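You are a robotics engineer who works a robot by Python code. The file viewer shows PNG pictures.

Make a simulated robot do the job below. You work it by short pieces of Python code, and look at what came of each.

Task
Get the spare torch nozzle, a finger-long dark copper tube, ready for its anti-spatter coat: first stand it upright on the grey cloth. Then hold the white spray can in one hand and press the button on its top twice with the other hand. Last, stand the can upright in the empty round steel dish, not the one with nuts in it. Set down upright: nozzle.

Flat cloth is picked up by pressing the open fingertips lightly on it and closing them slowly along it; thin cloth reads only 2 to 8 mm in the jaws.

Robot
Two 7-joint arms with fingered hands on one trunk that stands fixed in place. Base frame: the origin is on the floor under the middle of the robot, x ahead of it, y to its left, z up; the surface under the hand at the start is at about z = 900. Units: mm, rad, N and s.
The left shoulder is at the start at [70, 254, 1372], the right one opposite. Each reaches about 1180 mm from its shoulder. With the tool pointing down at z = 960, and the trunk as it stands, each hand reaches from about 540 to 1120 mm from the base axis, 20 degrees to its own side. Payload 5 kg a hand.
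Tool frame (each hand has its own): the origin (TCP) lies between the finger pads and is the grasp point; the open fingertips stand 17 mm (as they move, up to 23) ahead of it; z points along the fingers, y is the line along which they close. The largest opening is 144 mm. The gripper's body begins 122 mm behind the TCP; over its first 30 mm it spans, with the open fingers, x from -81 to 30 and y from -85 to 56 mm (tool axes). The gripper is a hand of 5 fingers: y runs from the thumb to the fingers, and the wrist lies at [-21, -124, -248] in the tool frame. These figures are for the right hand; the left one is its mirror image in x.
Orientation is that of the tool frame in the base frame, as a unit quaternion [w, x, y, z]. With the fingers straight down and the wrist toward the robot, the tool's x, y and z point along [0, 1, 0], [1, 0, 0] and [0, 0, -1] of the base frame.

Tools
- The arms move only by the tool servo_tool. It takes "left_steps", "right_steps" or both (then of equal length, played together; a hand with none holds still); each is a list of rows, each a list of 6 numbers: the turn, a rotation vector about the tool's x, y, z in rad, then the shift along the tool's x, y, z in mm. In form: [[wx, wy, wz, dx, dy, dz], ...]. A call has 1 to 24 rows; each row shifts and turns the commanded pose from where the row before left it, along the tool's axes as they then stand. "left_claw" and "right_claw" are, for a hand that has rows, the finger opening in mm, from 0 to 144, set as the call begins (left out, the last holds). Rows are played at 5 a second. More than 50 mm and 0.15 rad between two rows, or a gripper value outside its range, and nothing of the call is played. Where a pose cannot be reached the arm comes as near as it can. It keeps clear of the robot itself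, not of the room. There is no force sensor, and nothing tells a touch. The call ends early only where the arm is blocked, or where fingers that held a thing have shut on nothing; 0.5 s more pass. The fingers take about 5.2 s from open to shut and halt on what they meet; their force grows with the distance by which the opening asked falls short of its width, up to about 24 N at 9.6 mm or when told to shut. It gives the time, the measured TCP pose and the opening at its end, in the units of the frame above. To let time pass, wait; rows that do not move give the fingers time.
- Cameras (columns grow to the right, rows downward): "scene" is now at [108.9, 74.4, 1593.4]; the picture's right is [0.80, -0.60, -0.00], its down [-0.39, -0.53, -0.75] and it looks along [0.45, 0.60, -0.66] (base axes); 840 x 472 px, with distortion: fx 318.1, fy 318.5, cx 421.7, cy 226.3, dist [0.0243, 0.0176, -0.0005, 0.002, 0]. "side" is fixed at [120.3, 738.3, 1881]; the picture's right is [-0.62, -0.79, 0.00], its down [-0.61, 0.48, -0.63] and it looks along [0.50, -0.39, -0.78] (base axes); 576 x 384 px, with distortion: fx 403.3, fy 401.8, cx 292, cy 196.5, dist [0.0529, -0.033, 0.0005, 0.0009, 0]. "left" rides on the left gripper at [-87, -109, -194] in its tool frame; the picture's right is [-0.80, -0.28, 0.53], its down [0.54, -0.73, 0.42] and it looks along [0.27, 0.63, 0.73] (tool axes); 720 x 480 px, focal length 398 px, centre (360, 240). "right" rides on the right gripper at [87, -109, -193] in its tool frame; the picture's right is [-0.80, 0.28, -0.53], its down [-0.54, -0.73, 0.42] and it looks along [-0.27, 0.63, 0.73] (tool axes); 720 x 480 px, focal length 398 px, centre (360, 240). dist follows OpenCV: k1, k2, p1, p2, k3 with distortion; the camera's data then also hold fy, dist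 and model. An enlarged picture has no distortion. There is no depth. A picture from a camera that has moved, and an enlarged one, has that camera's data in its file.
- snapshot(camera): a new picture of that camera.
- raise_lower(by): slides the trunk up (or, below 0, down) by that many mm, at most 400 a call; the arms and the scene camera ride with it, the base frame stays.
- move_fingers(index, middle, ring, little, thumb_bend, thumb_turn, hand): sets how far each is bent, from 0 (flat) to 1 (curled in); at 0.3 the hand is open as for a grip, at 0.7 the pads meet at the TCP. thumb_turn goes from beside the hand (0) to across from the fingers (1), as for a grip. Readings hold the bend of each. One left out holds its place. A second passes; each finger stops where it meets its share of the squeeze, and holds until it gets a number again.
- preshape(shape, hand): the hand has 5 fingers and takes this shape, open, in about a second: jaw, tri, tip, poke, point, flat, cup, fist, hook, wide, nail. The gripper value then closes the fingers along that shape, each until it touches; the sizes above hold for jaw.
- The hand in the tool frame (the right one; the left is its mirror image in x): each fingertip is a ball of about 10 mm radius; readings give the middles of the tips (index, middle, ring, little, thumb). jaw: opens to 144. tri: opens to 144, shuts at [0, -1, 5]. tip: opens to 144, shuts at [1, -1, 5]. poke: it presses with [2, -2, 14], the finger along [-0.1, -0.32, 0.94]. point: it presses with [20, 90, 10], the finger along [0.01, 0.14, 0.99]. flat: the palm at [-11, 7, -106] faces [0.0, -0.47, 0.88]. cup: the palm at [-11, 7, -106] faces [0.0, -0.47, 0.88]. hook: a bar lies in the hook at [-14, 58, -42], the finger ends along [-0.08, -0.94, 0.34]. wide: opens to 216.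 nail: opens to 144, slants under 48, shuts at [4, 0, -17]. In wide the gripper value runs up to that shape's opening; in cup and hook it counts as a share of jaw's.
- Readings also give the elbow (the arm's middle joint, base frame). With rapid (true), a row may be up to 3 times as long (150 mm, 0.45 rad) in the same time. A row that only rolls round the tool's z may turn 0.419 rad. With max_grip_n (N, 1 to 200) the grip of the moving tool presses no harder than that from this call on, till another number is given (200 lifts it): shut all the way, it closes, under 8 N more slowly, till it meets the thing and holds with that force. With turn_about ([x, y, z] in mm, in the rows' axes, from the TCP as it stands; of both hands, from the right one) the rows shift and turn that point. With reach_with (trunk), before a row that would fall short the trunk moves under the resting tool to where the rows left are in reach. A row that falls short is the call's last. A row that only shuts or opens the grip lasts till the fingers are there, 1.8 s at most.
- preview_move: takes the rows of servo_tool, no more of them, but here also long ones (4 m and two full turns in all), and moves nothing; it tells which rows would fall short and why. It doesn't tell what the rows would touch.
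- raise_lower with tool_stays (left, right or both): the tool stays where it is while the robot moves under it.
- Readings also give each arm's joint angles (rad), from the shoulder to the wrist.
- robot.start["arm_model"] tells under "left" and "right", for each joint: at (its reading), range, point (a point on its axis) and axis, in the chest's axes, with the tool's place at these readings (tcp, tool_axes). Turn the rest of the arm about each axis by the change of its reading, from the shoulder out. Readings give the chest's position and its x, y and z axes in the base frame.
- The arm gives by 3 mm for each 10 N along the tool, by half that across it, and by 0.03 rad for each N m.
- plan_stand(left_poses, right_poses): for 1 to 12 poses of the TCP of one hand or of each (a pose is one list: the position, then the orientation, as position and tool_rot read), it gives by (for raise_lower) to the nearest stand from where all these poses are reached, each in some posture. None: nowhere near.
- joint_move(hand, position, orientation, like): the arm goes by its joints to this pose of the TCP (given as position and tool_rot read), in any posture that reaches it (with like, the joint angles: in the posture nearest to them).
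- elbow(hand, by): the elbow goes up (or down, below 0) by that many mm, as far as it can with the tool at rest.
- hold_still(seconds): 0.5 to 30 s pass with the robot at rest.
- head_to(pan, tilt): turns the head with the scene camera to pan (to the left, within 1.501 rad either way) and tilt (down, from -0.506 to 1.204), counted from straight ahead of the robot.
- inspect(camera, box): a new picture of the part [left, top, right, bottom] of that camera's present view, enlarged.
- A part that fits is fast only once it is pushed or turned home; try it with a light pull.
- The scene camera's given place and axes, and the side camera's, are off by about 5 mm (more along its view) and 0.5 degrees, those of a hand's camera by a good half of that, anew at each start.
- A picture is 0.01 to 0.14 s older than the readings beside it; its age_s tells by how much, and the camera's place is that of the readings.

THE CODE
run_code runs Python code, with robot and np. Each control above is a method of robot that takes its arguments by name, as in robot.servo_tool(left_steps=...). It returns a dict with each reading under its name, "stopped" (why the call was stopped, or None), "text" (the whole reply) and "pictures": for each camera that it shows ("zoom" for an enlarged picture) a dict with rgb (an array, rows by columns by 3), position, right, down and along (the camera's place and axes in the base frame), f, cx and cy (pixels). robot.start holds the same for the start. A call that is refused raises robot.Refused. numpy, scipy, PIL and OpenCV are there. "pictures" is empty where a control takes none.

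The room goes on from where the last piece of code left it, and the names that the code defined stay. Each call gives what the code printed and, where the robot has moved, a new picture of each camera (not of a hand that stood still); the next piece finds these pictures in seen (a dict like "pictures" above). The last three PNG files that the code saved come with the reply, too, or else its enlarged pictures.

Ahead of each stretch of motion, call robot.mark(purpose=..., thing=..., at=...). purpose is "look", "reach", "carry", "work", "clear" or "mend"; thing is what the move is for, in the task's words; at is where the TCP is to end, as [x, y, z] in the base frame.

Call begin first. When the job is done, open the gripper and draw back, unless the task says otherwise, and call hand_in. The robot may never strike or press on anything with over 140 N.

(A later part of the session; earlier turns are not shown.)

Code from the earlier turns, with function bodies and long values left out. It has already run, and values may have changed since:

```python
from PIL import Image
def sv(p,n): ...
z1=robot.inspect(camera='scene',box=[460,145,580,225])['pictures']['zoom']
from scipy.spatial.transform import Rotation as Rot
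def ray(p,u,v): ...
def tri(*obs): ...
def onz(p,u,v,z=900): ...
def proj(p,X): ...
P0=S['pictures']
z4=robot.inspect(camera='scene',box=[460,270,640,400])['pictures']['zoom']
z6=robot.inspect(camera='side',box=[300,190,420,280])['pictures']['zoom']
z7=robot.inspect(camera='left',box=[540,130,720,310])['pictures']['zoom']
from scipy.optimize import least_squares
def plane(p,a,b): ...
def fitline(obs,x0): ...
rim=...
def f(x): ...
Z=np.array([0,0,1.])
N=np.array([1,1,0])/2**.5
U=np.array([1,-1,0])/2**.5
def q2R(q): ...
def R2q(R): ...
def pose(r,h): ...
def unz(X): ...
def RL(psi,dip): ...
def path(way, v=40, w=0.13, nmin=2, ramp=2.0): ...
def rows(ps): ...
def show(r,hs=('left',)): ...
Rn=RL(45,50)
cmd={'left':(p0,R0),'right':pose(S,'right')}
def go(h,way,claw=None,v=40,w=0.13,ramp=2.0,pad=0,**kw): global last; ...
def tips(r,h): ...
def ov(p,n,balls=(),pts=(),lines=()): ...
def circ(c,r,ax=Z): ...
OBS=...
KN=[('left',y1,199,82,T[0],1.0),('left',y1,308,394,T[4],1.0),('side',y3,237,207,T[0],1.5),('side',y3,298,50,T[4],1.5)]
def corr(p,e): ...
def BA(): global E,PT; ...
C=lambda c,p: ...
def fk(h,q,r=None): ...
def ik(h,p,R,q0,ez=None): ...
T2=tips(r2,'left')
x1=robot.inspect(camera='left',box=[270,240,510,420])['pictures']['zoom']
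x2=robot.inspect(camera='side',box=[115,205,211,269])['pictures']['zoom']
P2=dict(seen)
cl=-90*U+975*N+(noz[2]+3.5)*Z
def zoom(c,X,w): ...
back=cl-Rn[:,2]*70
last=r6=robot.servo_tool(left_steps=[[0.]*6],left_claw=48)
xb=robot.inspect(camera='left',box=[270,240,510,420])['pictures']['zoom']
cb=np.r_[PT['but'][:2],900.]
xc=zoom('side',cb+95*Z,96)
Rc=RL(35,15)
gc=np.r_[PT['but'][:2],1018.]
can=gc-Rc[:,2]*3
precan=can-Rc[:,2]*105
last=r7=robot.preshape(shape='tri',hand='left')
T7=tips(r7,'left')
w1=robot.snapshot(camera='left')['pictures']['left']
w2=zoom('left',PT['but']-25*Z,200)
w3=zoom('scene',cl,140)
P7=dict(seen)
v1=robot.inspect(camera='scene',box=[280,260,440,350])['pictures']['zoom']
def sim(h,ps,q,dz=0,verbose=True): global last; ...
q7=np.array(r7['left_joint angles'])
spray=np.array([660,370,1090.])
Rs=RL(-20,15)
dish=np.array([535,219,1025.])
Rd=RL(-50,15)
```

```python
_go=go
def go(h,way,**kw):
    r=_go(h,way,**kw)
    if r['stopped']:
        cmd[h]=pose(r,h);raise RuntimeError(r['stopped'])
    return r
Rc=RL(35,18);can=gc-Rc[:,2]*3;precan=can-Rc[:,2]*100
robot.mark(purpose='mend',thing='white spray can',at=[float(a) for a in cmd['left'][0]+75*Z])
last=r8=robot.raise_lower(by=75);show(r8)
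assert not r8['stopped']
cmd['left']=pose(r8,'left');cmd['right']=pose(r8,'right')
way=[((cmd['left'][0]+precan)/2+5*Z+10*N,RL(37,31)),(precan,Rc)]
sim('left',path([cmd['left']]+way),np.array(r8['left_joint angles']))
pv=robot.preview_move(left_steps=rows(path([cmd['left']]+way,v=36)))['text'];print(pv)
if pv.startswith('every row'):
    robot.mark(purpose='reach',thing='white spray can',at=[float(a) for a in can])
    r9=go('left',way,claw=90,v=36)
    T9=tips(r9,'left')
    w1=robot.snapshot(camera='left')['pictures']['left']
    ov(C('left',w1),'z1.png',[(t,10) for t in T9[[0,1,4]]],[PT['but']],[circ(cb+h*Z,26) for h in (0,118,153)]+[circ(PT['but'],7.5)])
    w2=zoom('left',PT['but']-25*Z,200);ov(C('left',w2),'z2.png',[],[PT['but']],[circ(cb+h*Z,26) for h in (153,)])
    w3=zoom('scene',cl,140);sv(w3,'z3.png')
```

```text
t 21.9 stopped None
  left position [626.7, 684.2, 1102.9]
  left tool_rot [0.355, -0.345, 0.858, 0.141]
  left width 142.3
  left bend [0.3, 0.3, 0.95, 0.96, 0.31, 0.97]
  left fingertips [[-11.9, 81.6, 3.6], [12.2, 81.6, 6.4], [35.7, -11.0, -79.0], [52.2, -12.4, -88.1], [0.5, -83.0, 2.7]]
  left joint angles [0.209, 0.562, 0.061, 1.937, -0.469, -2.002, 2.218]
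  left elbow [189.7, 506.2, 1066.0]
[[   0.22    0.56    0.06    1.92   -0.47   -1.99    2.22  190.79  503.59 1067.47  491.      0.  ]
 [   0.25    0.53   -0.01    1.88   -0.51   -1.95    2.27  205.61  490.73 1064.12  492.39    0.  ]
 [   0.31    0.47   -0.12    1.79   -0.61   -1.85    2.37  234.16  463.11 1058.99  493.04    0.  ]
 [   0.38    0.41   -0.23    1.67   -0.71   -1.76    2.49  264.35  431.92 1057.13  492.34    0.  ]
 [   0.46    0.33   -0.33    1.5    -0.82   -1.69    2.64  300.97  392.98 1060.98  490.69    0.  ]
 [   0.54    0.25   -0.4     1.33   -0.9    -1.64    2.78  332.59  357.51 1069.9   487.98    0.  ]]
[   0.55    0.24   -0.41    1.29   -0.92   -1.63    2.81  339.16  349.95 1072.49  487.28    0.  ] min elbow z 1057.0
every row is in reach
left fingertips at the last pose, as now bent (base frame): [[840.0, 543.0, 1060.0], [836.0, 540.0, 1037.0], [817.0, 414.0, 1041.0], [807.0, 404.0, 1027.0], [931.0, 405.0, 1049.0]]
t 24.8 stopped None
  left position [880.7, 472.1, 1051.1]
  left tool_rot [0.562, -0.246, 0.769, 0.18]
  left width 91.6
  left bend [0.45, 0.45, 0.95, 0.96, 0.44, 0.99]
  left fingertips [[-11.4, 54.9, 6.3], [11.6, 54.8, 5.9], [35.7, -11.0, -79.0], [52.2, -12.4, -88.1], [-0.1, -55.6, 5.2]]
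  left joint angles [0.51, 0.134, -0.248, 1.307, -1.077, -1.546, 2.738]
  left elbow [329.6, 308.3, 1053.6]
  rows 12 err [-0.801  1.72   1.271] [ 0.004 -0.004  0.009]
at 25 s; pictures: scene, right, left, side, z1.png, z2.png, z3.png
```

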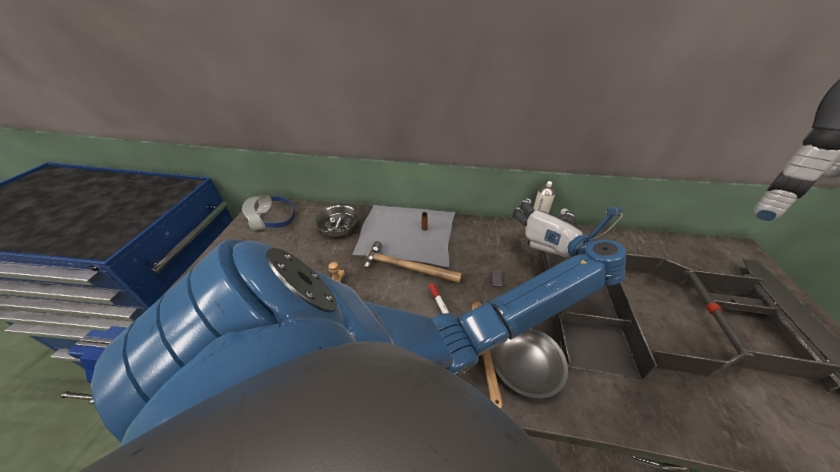

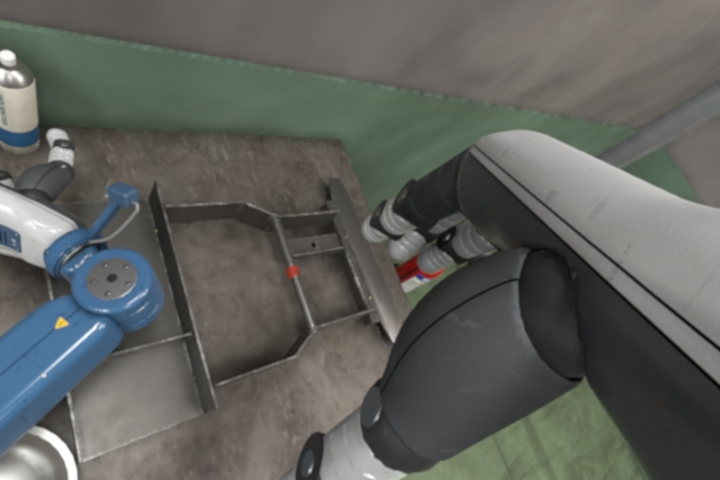

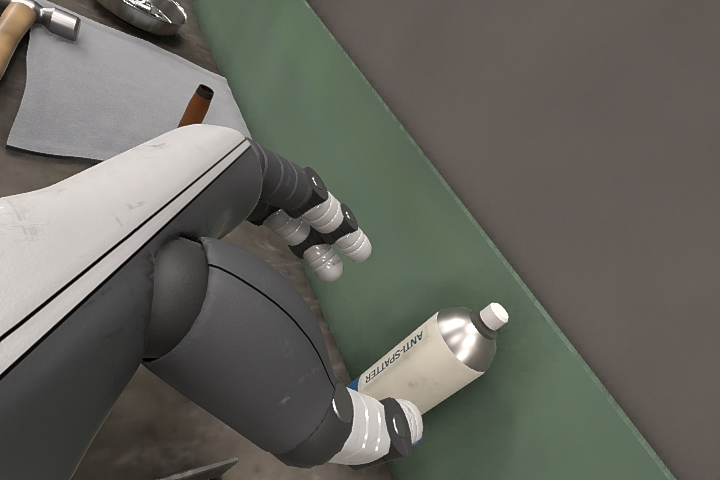

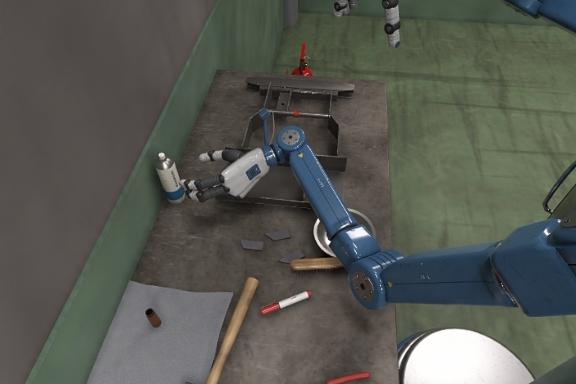

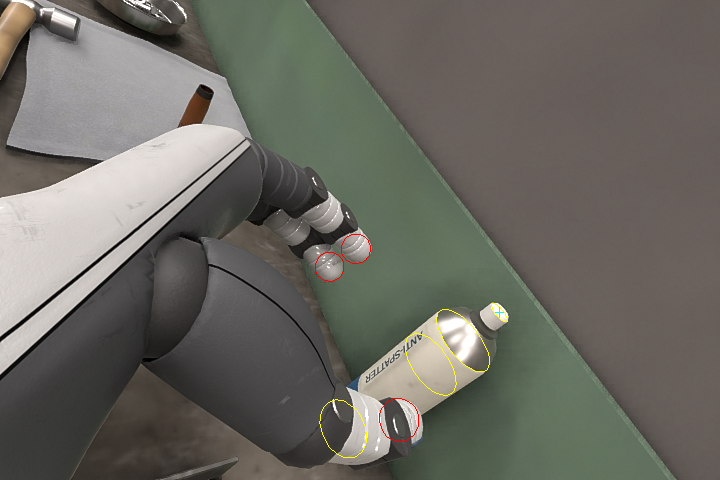

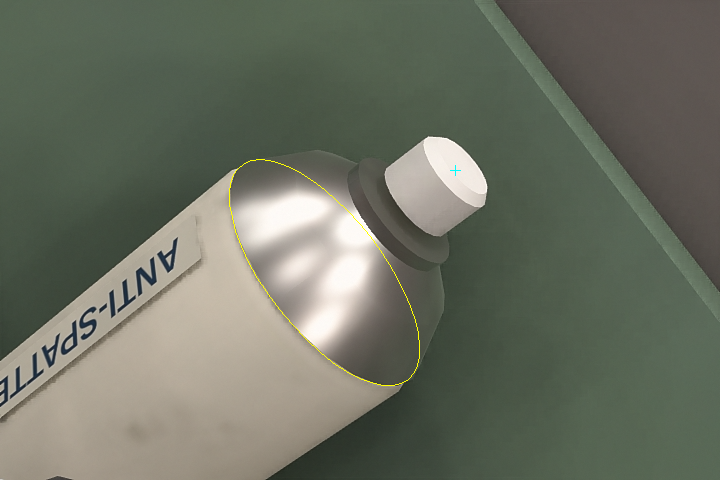

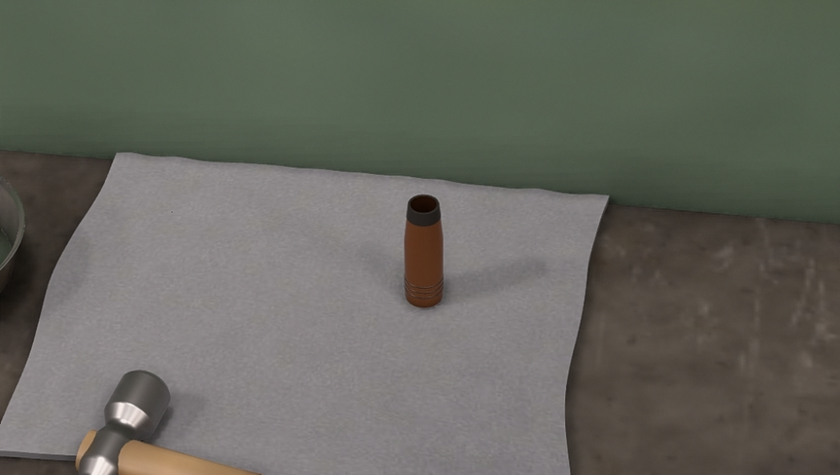

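```python
P9=dict(seen)
OBS['but'].append(('left',w2,457.5,167.5))
OBS['noz'].append(('left',x1,315.5,164.5))
OBS['noz2']=[('left',xb,323,158.5),('scene',w3,423.5,203.5),('left',P7['left'],391,298.5),('side',P9['side'],149.5,311.5),('left',P9['left'],206.5,88)]
KN+= [('left',x1,258,124,T2[0],1.0),('left',x1,346,369,T2[4],1.0),('side',x2,168,281,T2[0],1.5),('side',x2,215,161,T2[4],1.5)]
BA()
cn={id(z4):'scene',id(z6):'side',id(z7):'left'}
rim2=[(C(cn[id(p)],p),u,v) for p,u,v in rim]+[(C('side',P2['side']),u,v) for u,v in [(313.5,230),(345,207.5),(376,236),(346,258.5)]]+[(C('right',P0['right']),u,v) for u,v in [(10,416.5),(50,430),(72,452),(80,475)]]
s=least_squares(lambda x:[np.linalg.norm(onz(p,u,v,x[2])[:2]-x[:2])-x[3] for p,u,v in rim2],[550,260,930,90],loss='soft_l1');print('dish',s.x,s.fun);DI=s.x
```

```text
rms 0.40975014097147994 max 1.3977031976037493
scene [-2.902  0.434  3.371 -0.     0.004 -0.   ]
side [ 0.958 -1.196  0.4   -0.001  0.005 -0.002]
left [0.426 0.373 0.132 0.001 0.006 0.006]
right [-0.47  -1.108  5.229  0.007  0.003 -0.004]
noz [832.181 673.492 969.091] [ 112.21  1064.671  969.091] [0.52  0.605 0.986]
but [ 961.434  526.733 1087.939] [ 307.38  1052.293 1087.939] [0.888 1.029 0.895]
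c1 [779.165 758.783 904.451] [  14.412 1087.493  904.451] [0.669 1.091 1.599]
c2 [580.146 563.14  905.87 ] [ 12.025 808.425 905.87 ] [1.488 1.136 2.756]
c3 [552.619 988.072 902.678] [-307.912 1089.432  902.678] [1.38  2.552 2.154]
p1 [679.331 392.357 903.476] [202.921 757.798 903.476] [1.785 0.944 2.693]
p2 [647.02  329.771 909.019] [224.329 690.695 909.019] [1.668 0.998 2.632]
p3 [576.772 345.966 905.012] [163.205 652.474 905.012] [1.471 1.008 2.687]
p4 [584.673 413.887 901.009] [120.764 706.089 901.009] [1.519 0.97  2.792]
bh [395.906 194.029 939.19 ] [142.749 417.147 939.19 ] [1.972 1.611 3.903]
f1 [877.979 436.035 931.79 ] [312.502 929.149 931.79 ] [1.663 1.029 2.048]
f2 [994.65  317.577 967.766] [478.763 927.885 967.766] [1.946 1.034 1.916]
f3 [947.476 273.59  902.248] [476.51  863.424 902.248] [2.213 1.073 2.41 ]
f4 [1053.581  176.823  974.577] [619.962 870.027 974.577] [2.82  1.333 2.412]
f5 [800.633 126.983 949.991] [476.343 655.924 949.991] [1.814 1.289 2.235]
noz2 [628.66  755.273 973.744] [-89.529 978.588 973.744] [0.614 1.061 1.448]
dish [530.154 218.02  929.713  87.418] [-0.213 -0.966  0.487  0.529  0.129  0.069 -0.18   0.14  -0.897  0.381 -0.163  0.982 -0.507 -0.307 -3.016  0.416  0.295 -0.865  1.152  0.619  0.664  0.442
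  0.526 -0.975  0.044 -1.852 -0.649  0.896]
at 25 s; pictures: none, as the robot has not moved
```

```python
cb=np.r_[PT['but'][:2],900.];gc=cb+118*Z;can=gc-Rc[:,2]*3.5
cmd['left']=((cmd['left'][0]+pose(r9,'left')[0])/2,cmd['left'][1])
pv=robot.preview_move(left_steps=rows(path([cmd['left'],(can,Rc)],v=22)))['text'];print(pv)
assert pv.startswith('every row')
robot.mark(purpose='reach',thing='white spray can',at=[float(a) for a in can])
r10=go('left',[(can,Rc)],claw=74,v=22)
T10=tips(r10,'left');p10,R10=pose(r10,'left')
w4=robot.inspect(camera='left',box=[240,190,540,390])['pictures']['zoom']
ov(C('left',w4),'z1.png',[(t,10) for t in T10[[0,1,4]]],[PT['but']],[circ(cb+h*Z,26) for h in (118,153)]+[np.array([(T10[0]+T10[1])/2,T10[4]])])
w5=zoom('side',gc,96);ov(C('side',w5),'z2.png',[(t,10) for t in T10[[0,1,4]]],[PT['but']])
print(R10.T@(gc-p10),[unz(t) for t in T10])
```

```text
every row is in reach
left fingertips at the last pose, as now bent (base frame): [[935.0, 576.0, 1029.0], [929.0, 572.0, 1006.0], [894.0, 468.0, 1010.0], [884.0, 458.0, 997.0], [995.0, 482.0, 1018.0]]
t 26.8 stopped None
  left position [959.1, 525.5, 1019.2]
  left tool_rot [0.563, -0.243, 0.77, 0.177]
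  left width 73.1
  left bend [0.49, 0.5, 0.95, 0.96, 0.5, 1.0]
  left fingertips [[-12.1, 47.4, 4.9], [13.2, 46.8, 6.1], [35.0, -9.8, -78.0], [51.6, -10.8, -88.0], [0.0, -48.4, 4.4]]
  left joint angles [0.696, 0.143, -0.229, 0.908, -1.068, -1.375, 2.902]
  left elbow [393.6, 312.4, 1114.7]
  rows 7 err [0.392 0.676 0.118] [ 0.002 -0.005 -0.   ]
[ 0.348 -0.327  2.86 ] [array([ 261.364, 1066.23 , 1029.192]), array([ 260.843, 1059.683, 1004.723]), array([ 301.492,  964.415, 1009.541]), array([299.956, 949.893, 996.761]), array([ 354.995, 1045.483, 1017.914])]
at 27 s; pictures: scene, left, side, z1.png, z2.png
```

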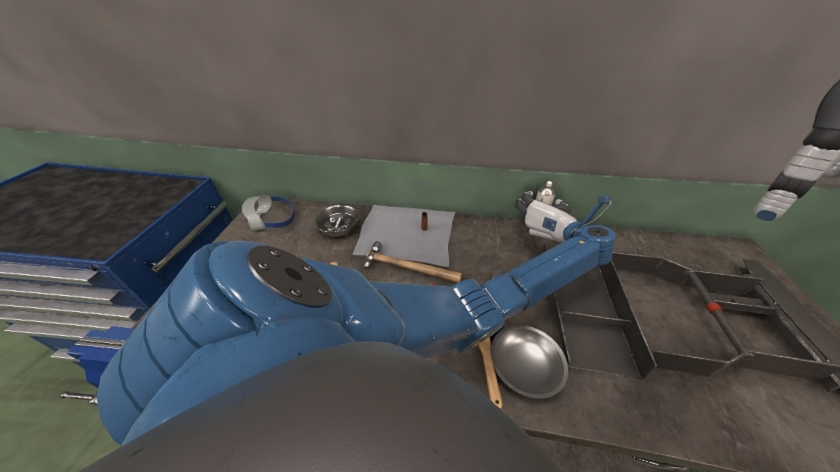

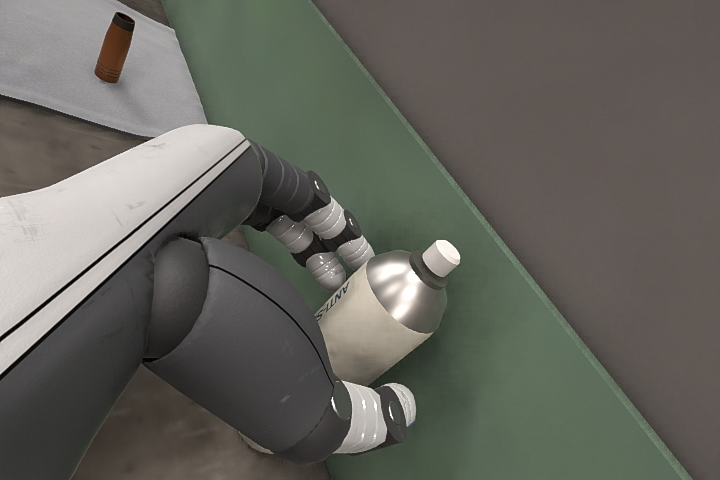

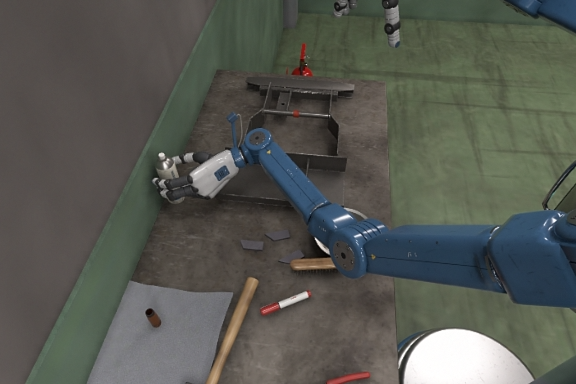

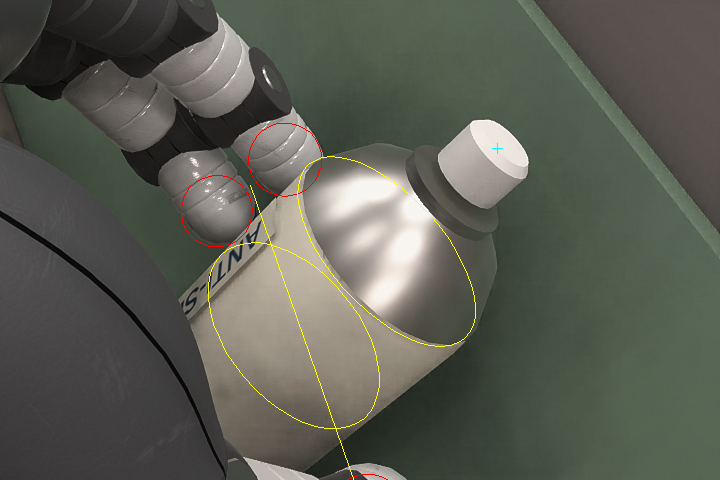

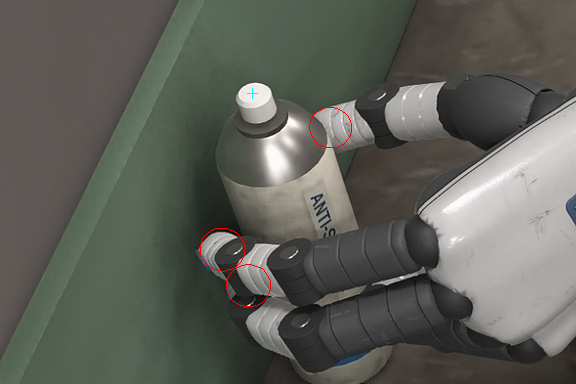

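```python
P10=dict(seen)
last=r11=robot.servo_tool(left_steps=[[0.]*6],left_claw=0,max_grip_n=200);show(r11)
T11=tips(r11,'left');p11,R11=pose(r11,'left')
w6=robot.inspect(camera='left',box=[240,210,540,410])['pictures']['zoom']
ov(C('left',w6),'z1.png',[(t,10) for t in T11[[0,1,4]]],[PT['but']],[circ(cb+h*Z,26) for h in (118,153)])
w7=zoom('side',gc-20*Z,110);ov(C('side',w7),'z2.png',[],[PT['but']],[circ(cb+h*Z,26) for h in (0,153)])
```

```text
t 29.5 stopped None
  left position [959.5, 525.2, 1020.3]
  left tool_rot [0.562, -0.243, 0.77, 0.178]
  left width 43.7
  left bend [0.58, 0.58, 1.0, 1.0, 0.57, 1.0]
  left fingertips [[-11.9, 30.7, 6.4], [12.2, 31.3, 6.0], [35.6, -7.9, -91.5], [52.0, -7.9, -98.8], [-0.6, -34.4, 3.6]]
  left joint angles [0.695, 0.143, -0.229, 0.911, -1.07, -1.379, 2.901]
  left elbow [392.7, 313.7, 1112.2]
at 30 s; pictures: scene, left, side, z1.png, z2.png
```

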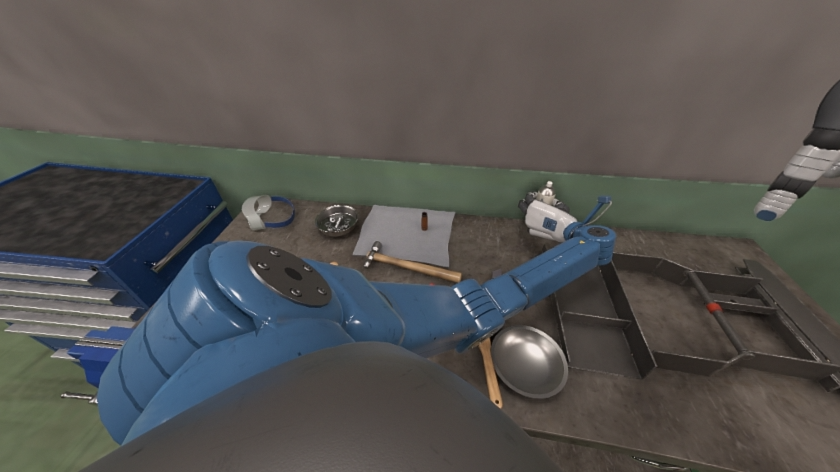

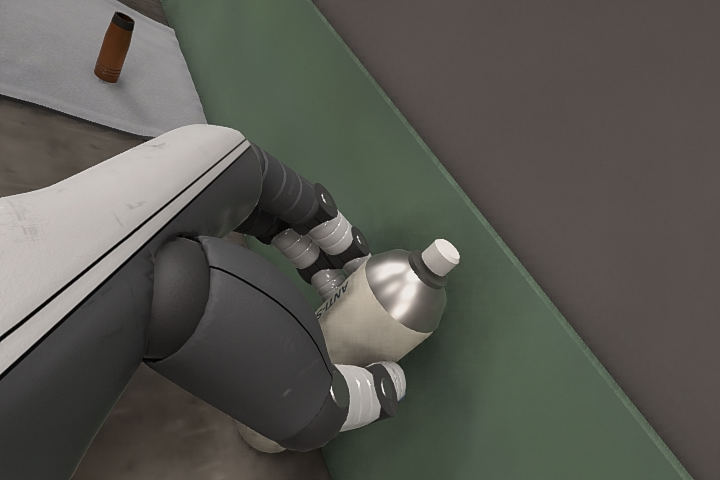

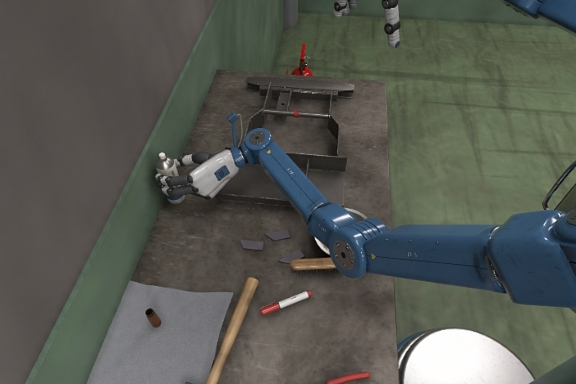

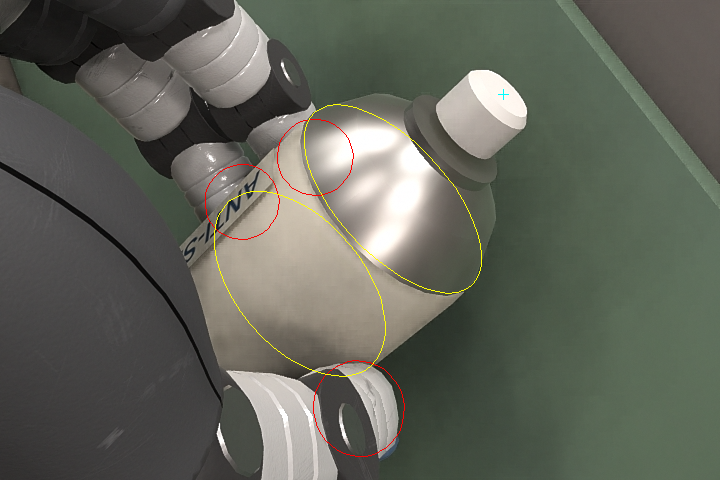

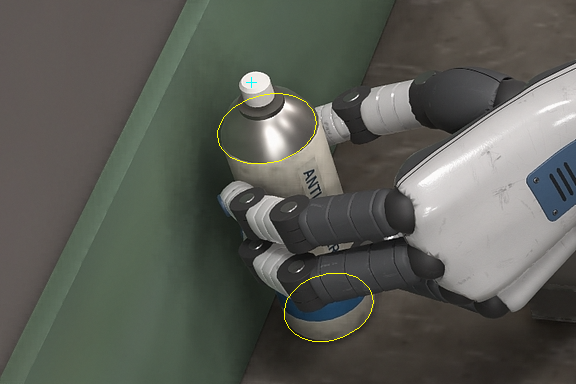

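```python
P11=dict(seen)
print('front edge',[unz(onz(C('side',P9['side']),*a,900)) for a in [(387,100),(397,370)]])
butt=R11.T@(PT['but']-(p10+p11)/2);axt=R11.T@Z;print(butt,axt)
spray=np.array([640,325,1095.]);Rs=RL(-45,18)
robot.mark(purpose='carry',thing='white spray can',at=[float(a) for a in spray])
last=r12=robot.raise_lower(by=50);show(r12,('left','right'))
assert not r12['stopped']
cmd['left']=(pose(r12,'left')[0],cmd['left'][1]);cmd['right']=pose(r12,'right')
p12,R12=pose(r12,'left')
w8=robot.inspect(camera='left',box=[240,210,540,410])['pictures']['zoom'];sv(w8,'z1.png')
def canlines(b,ax): return [circ(b-h*ax,26,ax) for h in (188,35)]
w9=zoom('side',p12-20*Z,110);ov(C('side',w9),'z2.png',[],[p12+R12@butt],canlines(p12+R12@butt,R12@axt))
wayL=[(p12+22*Z-60*N-12*U,RL(28,18)),(spray,Rs)]
psL=path([cmd['left']]+wayL,v=36,w=0.10);print(len(psL))
q=sim('left',psL,np.array(r12['left_joint angles']))
dish=np.r_[DI[:2],1022.];Rd=RL(-60,18)
sim('left',path([(spray,Rs),(dish+60*Z,Rd),(dish,Rd)]),q)
print(robot.preview_move(left_steps=rows(psL))['text'])
bs=spray+Rs@butt
for psi in (0,20,40):
    Rr=RL(psi-90,90);print(psi,Rr[:,1])
    sim('right',path([cmd['right'],(bs+90*Z,Rr),(bs+10*Z,Rr)]),np.array(r12['right_joint angles']))
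```

```text
front edge [array([879.701, 387.244, 900.   ]), array([-127.859,  394.025,  900.   ])]
[-65.723  -0.027 -18.348] [-0.952  0.001 -0.305]
t 30.7 stopped None
  left position [959.9, 525.9, 1067.6]
  left tool_rot [0.56, -0.243, 0.771, 0.178]
  left width 42.7
  left bend [0.59, 0.59, 1.0, 1.0, 0.57, 1.0]
  left fingertips [[-11.7, 29.9, 5.6], [12.4, 31.1, 4.5], [36.3, -6.4, -93.4], [51.2, -8.0, -100.0], [1.6, -33.3, 3.9]]
  left joint angles [0.695, 0.148, -0.241, 0.915, -1.054, -1.384, 2.901]
  left elbow [392.5, 315.6, 1161.0]
  right position [692.6, 80.4, 1476.2]
  right tool_rot [0.0, 0.707, 0.707, -0.002]
  right width 143.8
  right bend [0.3, 0.3, 0.3, 0.3, 0.3, 0.97]
  right fingertips [[9.2, 81.3, 4.4], [-15.3, 81.3, 6.1], [-39.0, 82.8, -0.3], [-60.3, 79.9, -26.0], [-0.3, -83.5, 3.0]]
  right joint angles [1.545, 0.187, -1.012, 1.777, 0.93, -2.021, 1.244]
  right elbow [535.9, -310.5, 1502.6]
18
[[   0.71    0.15   -0.24    0.88   -1.05   -1.37    2.92  401.98  313.26 1165.61  505.75    0.  ]
 [   0.49    0.2    -0.25    1.3    -0.99   -1.38    2.72  321.1   336.96 1105.9   465.32    0.  ]
 [   0.23    0.32   -0.27    1.7    -0.83   -1.26    2.58  209.    393.51 1069.14  426.04    0.  ]
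 [   0.02    0.49   -0.27    1.96   -0.66   -1.09    2.53  116.77  463.87 1079.11  410.58    0.  ]
 [  -0.15    0.68   -0.26    2.11   -0.52   -0.87    2.55   49.74  539.78 1125.6   416.86    0.  ]
 [  -0.31    0.86   -0.21    2.16   -0.46   -0.59    2.61   12.88  603.89 1190.82  436.12    0.  ]]
[  -0.35    0.92   -0.19    2.16   -0.45   -0.48    2.63    7.04  620.24 1212.03  443.56    0.  ] min elbow z 1068.0
[[  -0.35    0.92   -0.19    2.16   -0.45   -0.48    2.63    7.04  620.24 1212.03  443.56    0.  ]
 [  -0.36    0.91   -0.19    2.18   -0.46   -0.48    2.63    1.77  619.23 1212.02  439.12    0.  ]
 [  -0.4     0.9    -0.19    2.21   -0.48   -0.47    2.62   -8.55  617.04 1212.02  430.27    0.  ]
 [  -0.44    0.89   -0.2     2.26   -0.51   -0.46    2.61  -23.34  613.58 1212.32  417.37    0.  ]
 [  -0.48    0.89   -0.21    2.29   -0.54   -0.44    2.6   -36.69  610.72 1213.6   405.9     0.  ]
 [  -0.52    0.89   -0.23    2.3    -0.57   -0.37    2.59  -45.15  612.08 1218.82  400.88    0.  ]
 [  -0.51    0.86   -0.23    2.24   -0.6    -0.27    2.59  -50.49  601.9  1208.37  389.91    0.  ]
 [  -0.51    0.8    -0.23    2.18   -0.64   -0.22    2.58  -59.36  584.4  1192.11  371.26    0.  ]
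 [  -0.51    0.78   -0.23    2.16   -0.65   -0.2     2.58  -63.57  575.13 1184.13  361.72    0.  ]]
[  -0.51    0.78   -0.23    2.16   -0.65   -0.2     2.58  -63.57  575.13 1184.13  361.72    0.  ] min elbow z 1184.0
every row is in reach
left fingertips at the last pose, as now bent (base frame): [[667.0, 338.0, 1105.0], [662.0, 345.0, 1081.0], [564.0, 390.0, 1090.0], [555.0, 397.0, 1077.0], [618.0, 297.0, 1093.0]]
0 [1. 0. 0.]
[[   1.55    0.18   -1.02    1.76    0.93   -2.01    1.24  540.32 -309.9  1500.4   162.93    0.  ]
 [   1.54    0.12   -1.05    1.73    0.9    -2.      1.27  542.93 -279.87 1498.06  186.01    0.  ]
 [   1.53   -0.     -1.12    1.66    0.85   -1.98    1.34  542.44 -222.08 1488.67  226.53    0.  ]
 [   1.49   -0.11   -1.19    1.59    0.8    -1.94    1.4   535.45 -170.63 1471.82  257.96    0.  ]
 [   1.44   -0.19   -1.27    1.51    0.73   -1.88    1.44  524.61 -132.33 1445.06  277.38    0.  ]
 [   1.36   -0.21   -1.36    1.48    0.67   -1.81    1.49  515.57 -121.53 1406.83  278.63    0.  ]
 [   1.29   -0.2    -1.43    1.47    0.61   -1.74    1.52  509.1  -127.27 1372.87  269.99    0.  ]]
[   1.27   -0.2    -1.44    1.47    0.6    -1.73    1.52  507.46 -128.14 1366.34  268.22    0.  ] min elbow z 1366.0
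20 [0.94  0.342 0.   ]
[[   1.55    0.18   -1.02    1.76    0.93   -2.01    1.24  540.32 -309.9  1500.4   162.93    0.  ]
 [   1.54    0.13   -1.05    1.73    0.91   -1.99    1.25  542.76 -282.93 1496.98  183.73    0.  ]
 [   1.52    0.02   -1.11    1.68    0.87   -1.93    1.26  542.98 -232.15 1485.51  219.79    0.  ]
 [   1.48   -0.07   -1.17    1.62    0.82   -1.85    1.26  538.11 -188.91 1466.58  246.92    0.  ]
 [   1.42   -0.13   -1.25    1.57    0.77   -1.74    1.23  530.42 -160.33 1437.69  261.7     0.  ]
 [   1.34   -0.13   -1.33    1.56    0.71   -1.61    1.19  523.64 -160.55 1397.83  256.74    0.  ]
 [   1.27   -0.11   -1.4     1.55    0.65   -1.54    1.21  516.1  -166.8  1363.57  246.99    0.  ]]
[   1.26   -0.11   -1.42    1.55    0.64   -1.53    1.22  514.27 -167.77 1356.96  245.01    0.  ] min elbow z 1357.0
40 [0.766 0.643 0.   ]
[[   1.55    0.18   -1.02    1.76    0.93   -2.01    1.24  540.32 -309.9  1500.4   162.93    0.  ]
 [   1.54    0.13   -1.05    1.74    0.92   -1.97    1.22  542.57 -285.92 1495.84  181.48    0.  ]
 [   1.51    0.04   -1.1     1.69    0.89   -1.88    1.18  543.24 -241.6  1481.89  213.3     0.  ]
 [   1.47   -0.04   -1.16    1.64    0.86   -1.76    1.11  539.69 -205.31 1460.1   236.44    0.  ]
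 [   1.4    -0.08   -1.22    1.6     0.83   -1.61    1.    533.35 -183.81 1428.08  247.16    0.  ]
 [   1.31   -0.07   -1.29    1.58    0.82   -1.43    0.83  526.   -189.74 1385.7   237.77    0.  ]
 [   1.24   -0.05   -1.35    1.57    0.75   -1.36    0.85  516.95 -196.22 1350.72  226.79    0.  ]]
[   1.23   -0.05   -1.37    1.57    0.74   -1.34    0.85  514.82 -197.22 1343.98  224.58    0.  ] min elbow z 1344.0
at 31 s; pictures: scene, right, left, side, z1.png, z2.png
```

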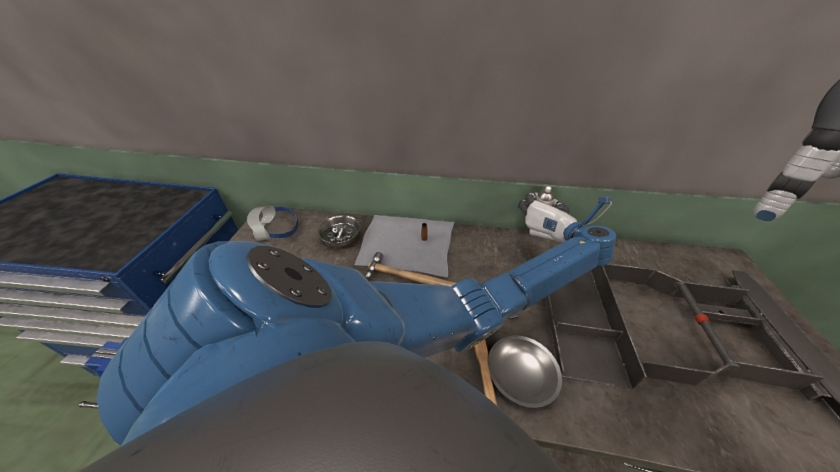

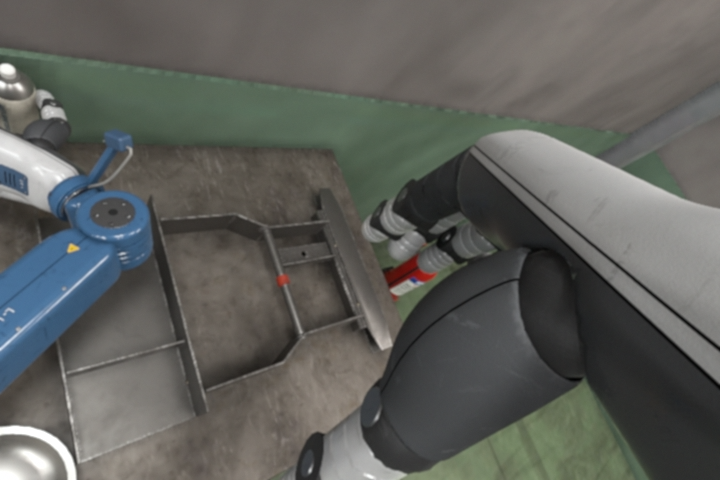

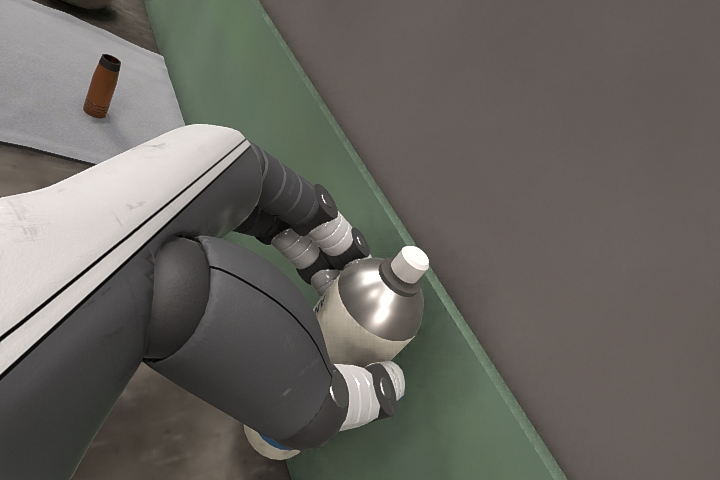

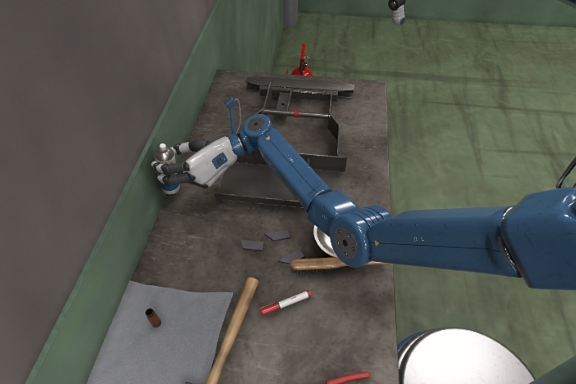

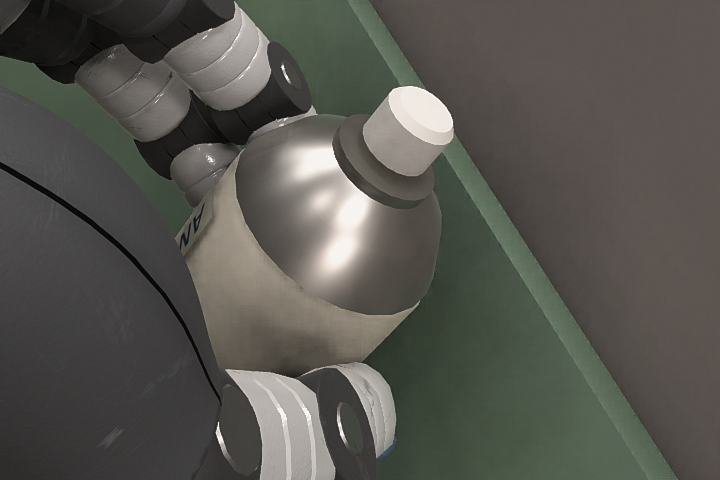

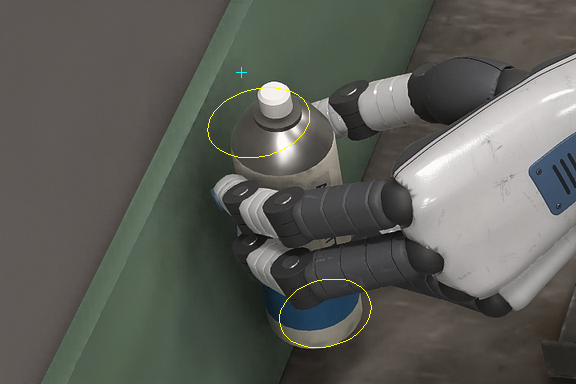

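```python
P12=dict(seen)
a1=robot.inspect(camera='left',box=[150,210,555,480])['pictures']['zoom'];sv(a1,'z1.png')
a2=robot.inspect(camera='right',box=[0,50,150,150])['pictures']['zoom'];sv(a2,'z2.png')
rr=robot.snapshot(camera='scene');print(rr['text'][:300])
a3=zoom('scene',p12,120);sv(a3,'z3.png')
X,e=tri((C('left',w8),421,112),(C('side',w9),274,94));print(X,e,R12.T@(X-p12),butt)
```

```text
taken
[ 949.44   518.696 1125.718] [0.3, 0.3] [-51.362   0.252 -30.015] [-65.723  -0.027 -18.348]
at 31 s; pictures: z1.png, z2.png, z3.png
```

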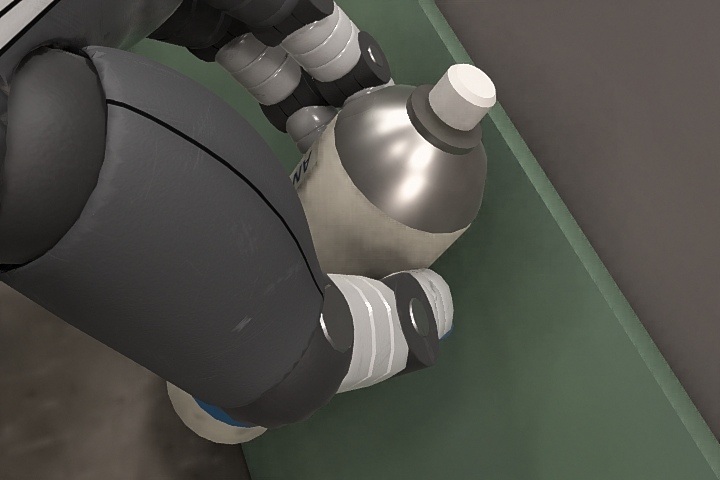

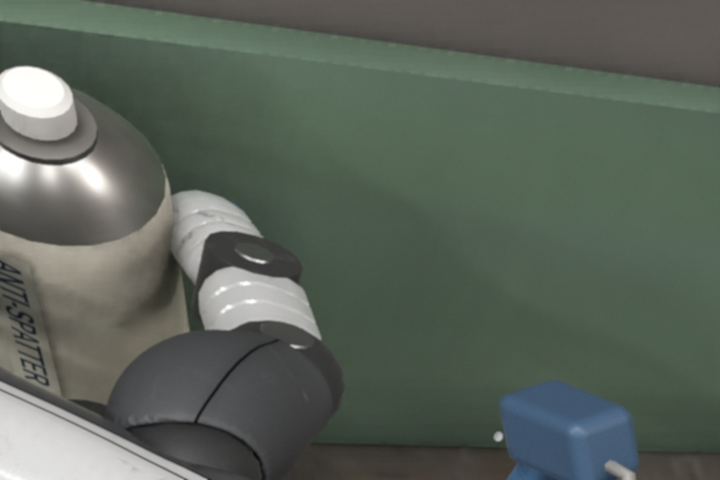

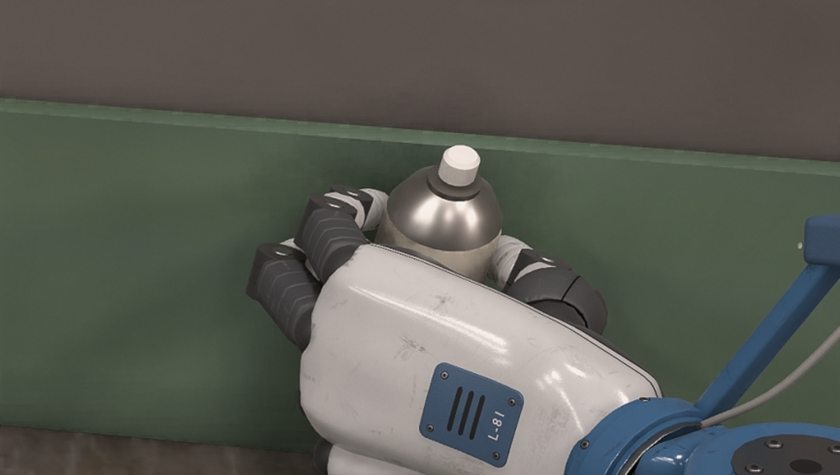

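```python
def fitcan(tops,rims,sil,x0):
    # tops: (p,u,v) button top centre; rims: (p,u,v,depth below top,radius); sil: (p,u,v) body outline
    def un(x): a=np.array([x[3],x[4],1.]);return x[:3],a/np.linalg.norm(a)
    def f(x):
        b,a=un(x);r=[]
        for p,u,v in tops: o,d=ray(p,u,v);r+=list(np.cross(b-o,d))
        for p,u,v,h,rad in rims:
            o,d=ray(p,u,v);c=b-h*a;X=o+d*((c-o)@a)/(d@a);r.append((np.linalg.norm(X-c)-rad)*0.7)
        for p,u,v in sil:
            o,d=ray(p,u,v);m=np.cross(d,a);m/=np.linalg.norm(m);r.append(abs((b-o)@m)-26.2)
        return r
    s=least_squares(f,np.r_[x0,0,0]);print('res',np.round(s.fun,1));return un(s.x)
L=C('left',a1);Sd=C('side',w9)
b,a=fitcan([(L,472,85),(Sd,274,94),(C('right',a2),35,89),(C('scene',a3),461,156)],[(L,*k,187,25.5) for k in [(170,400),(195,433),(232,444)]]+[(Sd,*k,187,25.5) for k in [(280,337),(312,348),(345,337)]]+[(L,*k,35.5,26.2) for k in [(334,135),(362,195),(440,233)]],[(L,420,264),(Sd,360,295),(Sd,266,318)],X)
print(unz(b),unz(a),np.degrees(np.arccos(a[2])),'bottom',unz(b-188*a),'tool',R12.T@(b-p12),R12.T@a)
for t in tips(r12,'left')[[0,1,4]]:
    v=t-b;print('depth',-v@a,'radial',R12.T@(v-(v@a)*a),np.linalg.norm(v-(v@a)*a))
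for t in T11[[0,1,4]]: print(np.linalg.norm((t-cb)[:2]))
last=r13=robot.hold_still(seconds=1.0);show(r13)
a4=robot.inspect(camera='left',box=[150,210,555,480])['pictures']['zoom'];ov(C('left',a4),'z1.png',[],[b],canlines(b,a))
```

```text
res [-0.1 -0.2 -0.6  0.1  0.2  0.  -0.7  0.3 -0.2 -0.1 -0.3 -0.3  0.5  0.6  0.7 -0.1 -0.1 -0.3 -0.8 -0.6 -0.3 -1.7  0.2  1.1]
[ 304.632 1038.012 1125.632] [-0.042 -0.13   0.991] 7.846572522042635 bottom [ 312.614 1062.406  939.392] tool [-51.247   0.182 -30.089] [-0.901  0.022 -0.434]
depth 50.463700844669525 radial [-5.898 30.817 13.777] 34.26730781175841
depth 71.66314648163386 radial [-0.889 32.478  3.472] 32.675296466443704
depth 63.07896153190628 radial [ -3.958 -32.109   6.599] 33.01805443308894
31.397442868369925
31.17348063433044
34.56178768754473
t 31.7 stopped None
  left position [960.1, 524.5, 1069.5]
  left tool_rot [0.56, -0.243, 0.771, 0.178]
  left width 42.8
  left bend [0.59, 0.59, 1.0, 1.0, 0.57, 1.0]
  left fingertips [[-11.7, 29.9, 5.6], [12.4, 31.1, 4.5], [36.3, -6.4, -93.4], [51.2, -8.0, -100.0], [0.1, -33.8, 3.3]]
  left joint angles [0.695, 0.148, -0.241, 0.916, -1.054, -1.386, 2.899]
  left elbow [392.5, 315.6, 1161.0]
at 32 s; pictures: scene, side, z1.png
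```

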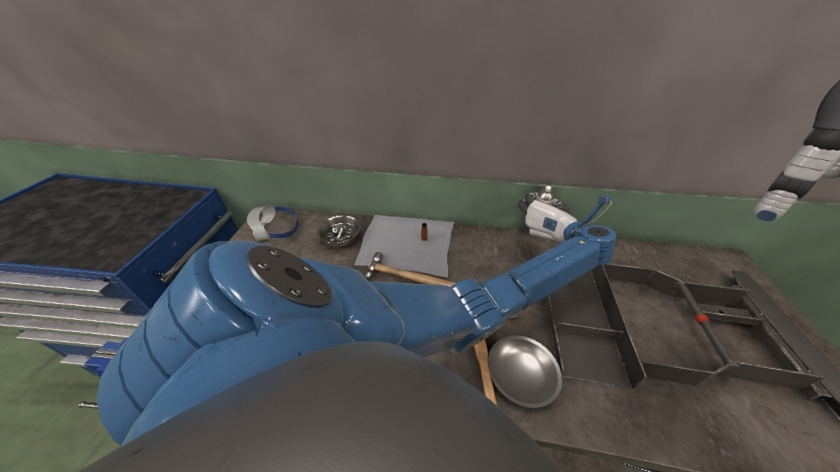

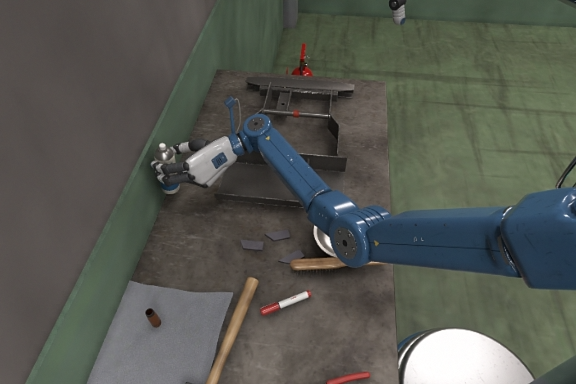

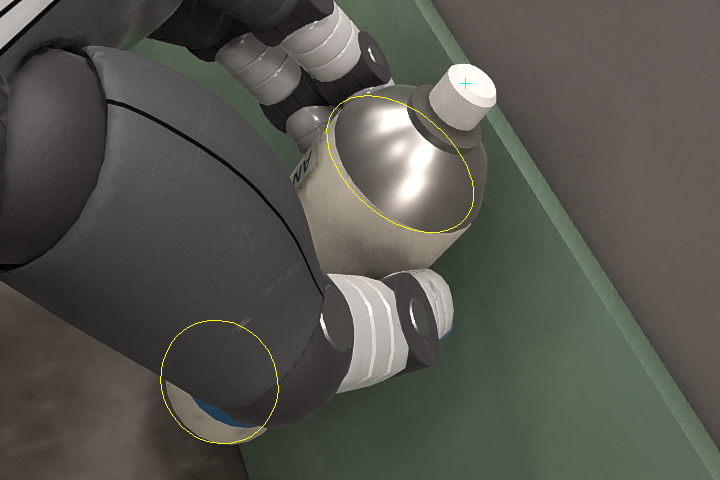

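```python
pm=(p12+pose(r13,'left')[0])/2
butt=R12.T@(b-p12);axt=R12.T@a
def upright(psi):
    R=RL(psi,26);v=R@axt;k=np.cross(v,Z);return Rot.from_rotvec(k/np.linalg.norm(k)*np.arcsin(np.linalg.norm(k))).as_matrix()@R
A=238*U+845*N+1058*Z;RA=upright(-20)
wayL=[(280*U+990*N+1070*Z,RL(24,21)),(A,RA)]
psL=path([cmd['left']]+wayL,v=25,w=0.08)
sim('left',psL,np.array(r13['left_joint angles']))
bs=A+RA@butt;Rr=RL(20-90,90)
print(bs,robot.preview_move(right_steps=rows([cmd['right'],(bs+90*Z,Rr),(bs,Rr)]))['text'])
sim('right',path([cmd['right'],(bs+90*Z,Rr),(bs,Rr)]),np.array(r13['right_joint angles']))
pv=robot.preview_move(left_steps=rows(psL))['text'];print(pv);assert pv.startswith('every row')
robot.mark(purpose='carry',thing='white spray can',at=[float(k) for k in A])
r14=go('left',wayL,v=25,w=0.08)
p14,R14=pose(r14,'left')
a5=robot.inspect(camera='left',box=[150,210,555,480])['pictures']['zoom'];ov(C('left',a5),'z1.png',[],[p14+R14@butt],canlines(p14+R14@butt,R14@axt))
a6=zoom('side',p14-20*Z,110);ov(C('side',a6),'z2.png',[],[p14+R14@butt],canlines(p14+R14@butt,R14@axt))
a7=zoom('scene',p14-20*Z,140);ov(C('scene',a7),'z3.png',[],[p14+R14@butt],canlines(p14+R14@butt,R14@axt))
```

```text
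[[   0.71    0.15   -0.24    0.88   -1.05   -1.37    2.91  401.94  313.29 1165.12  505.74    0.  ]
 [   0.52    0.21   -0.23    1.23   -0.96   -1.35    2.72  330.1   340.85 1112.13  474.44    0.  ]
 [   0.31    0.31   -0.23    1.56   -0.81   -1.26    2.55  242.24  387.44 1078.57  445.25    0.  ]
 [   0.15    0.43   -0.23    1.77   -0.64   -1.14    2.46  170.41  442.24 1077.13  433.21    0.  ]
 [   0.03    0.58   -0.23    1.89   -0.47   -0.99    2.4   118.13  501.9  1100.3   438.43    0.  ]
 [  -0.03    0.68   -0.24    1.93   -0.36   -0.87    2.38   97.79  540.84 1125.86  451.58    0.  ]]
[  -0.03    0.68   -0.24    1.93   -0.36   -0.87    2.38   97.79  540.84 1125.86  451.58    0.  ] min elbow z 1075.0
[ 760.865  429.83  1117.22 ] right hand would fall short: row 2 (row 2: joint 2 at its end (1 is at the shoulder); short by 41.0 mm and 0.0 rad; the last pose is in reach with the trunk moved by -50.0 mm; with reach_with the robot looks for a place from which the rows are in reach)
right fingertips at the last pose, as now bent (base frame): [[831.0, 464.0, 1115.0], [841.0, 440.0, 1114.0], [849.0, 419.0, 1120.0], [854.0, 397.0, 1146.0], [680.0, 399.0, 1117.0]]
[[   1.55    0.18   -1.02    1.75    0.93   -2.01    1.24  540.22 -309.93 1500.46  162.84    0.  ]
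 [   1.55    0.06   -1.08    1.62    0.88   -1.93    1.22  543.45 -252.51 1502.43  205.73    0.  ]
 [   1.55   -0.11   -1.15    1.39    0.82   -1.78    1.16  535.69 -169.43 1497.98  258.99    0.  ]
 [   1.52   -0.28   -1.22    1.14    0.77   -1.6     1.08  514.41  -92.47 1482.25  298.35    0.  ]
 [   1.5    -0.4    -1.39    0.9     0.84   -1.34    1.03  490.83  -40.01 1470.53  318.77    0.  ]
 [   1.41   -0.4    -1.57    0.86    0.87   -1.14    1.05  485.93  -39.42 1428.49  315.73    4.9 ]]
[   1.35   -0.4    -1.57    0.84    0.8    -1.11    1.05  480.8   -39.38 1402.19  312.13    7.03] min elbow z 1402.0
every row is in reach
left fingertips at the last pose, as now bent (base frame): [[785.0, 453.0, 1068.0], [775.0, 458.0, 1046.0], [669.0, 456.0, 1066.0], [656.0, 459.0, 1055.0], [757.0, 395.0, 1056.0]]
t 35.1 stopped None
  left position [764.8, 428.2, 1059.3]
  left tool_rot [0.528, 0.152, 0.832, -0.08]
  left width 42.7
  left bend [0.6, 0.59, 1.0, 1.0, 0.57, 1.0]
  left fingertips [[-12.6, 28.7, 4.1], [12.4, 31.1, 4.5], [36.3, -6.4, -93.4], [51.2, -8.0, -100.0], [-0.9, -34.1, 4.3]]
  left joint angles [-0.038, 0.649, -0.215, 1.943, -0.375, -0.874, 2.347]
  left elbow [88.7, 529.5, 1119.5]
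  rows 15 err [-0.997 -1.014  1.3  ] [ 0.004 -0.006  0.005]
at 35 s; pictures: scene, left, side, z1.png, z2.png, z3.png
```

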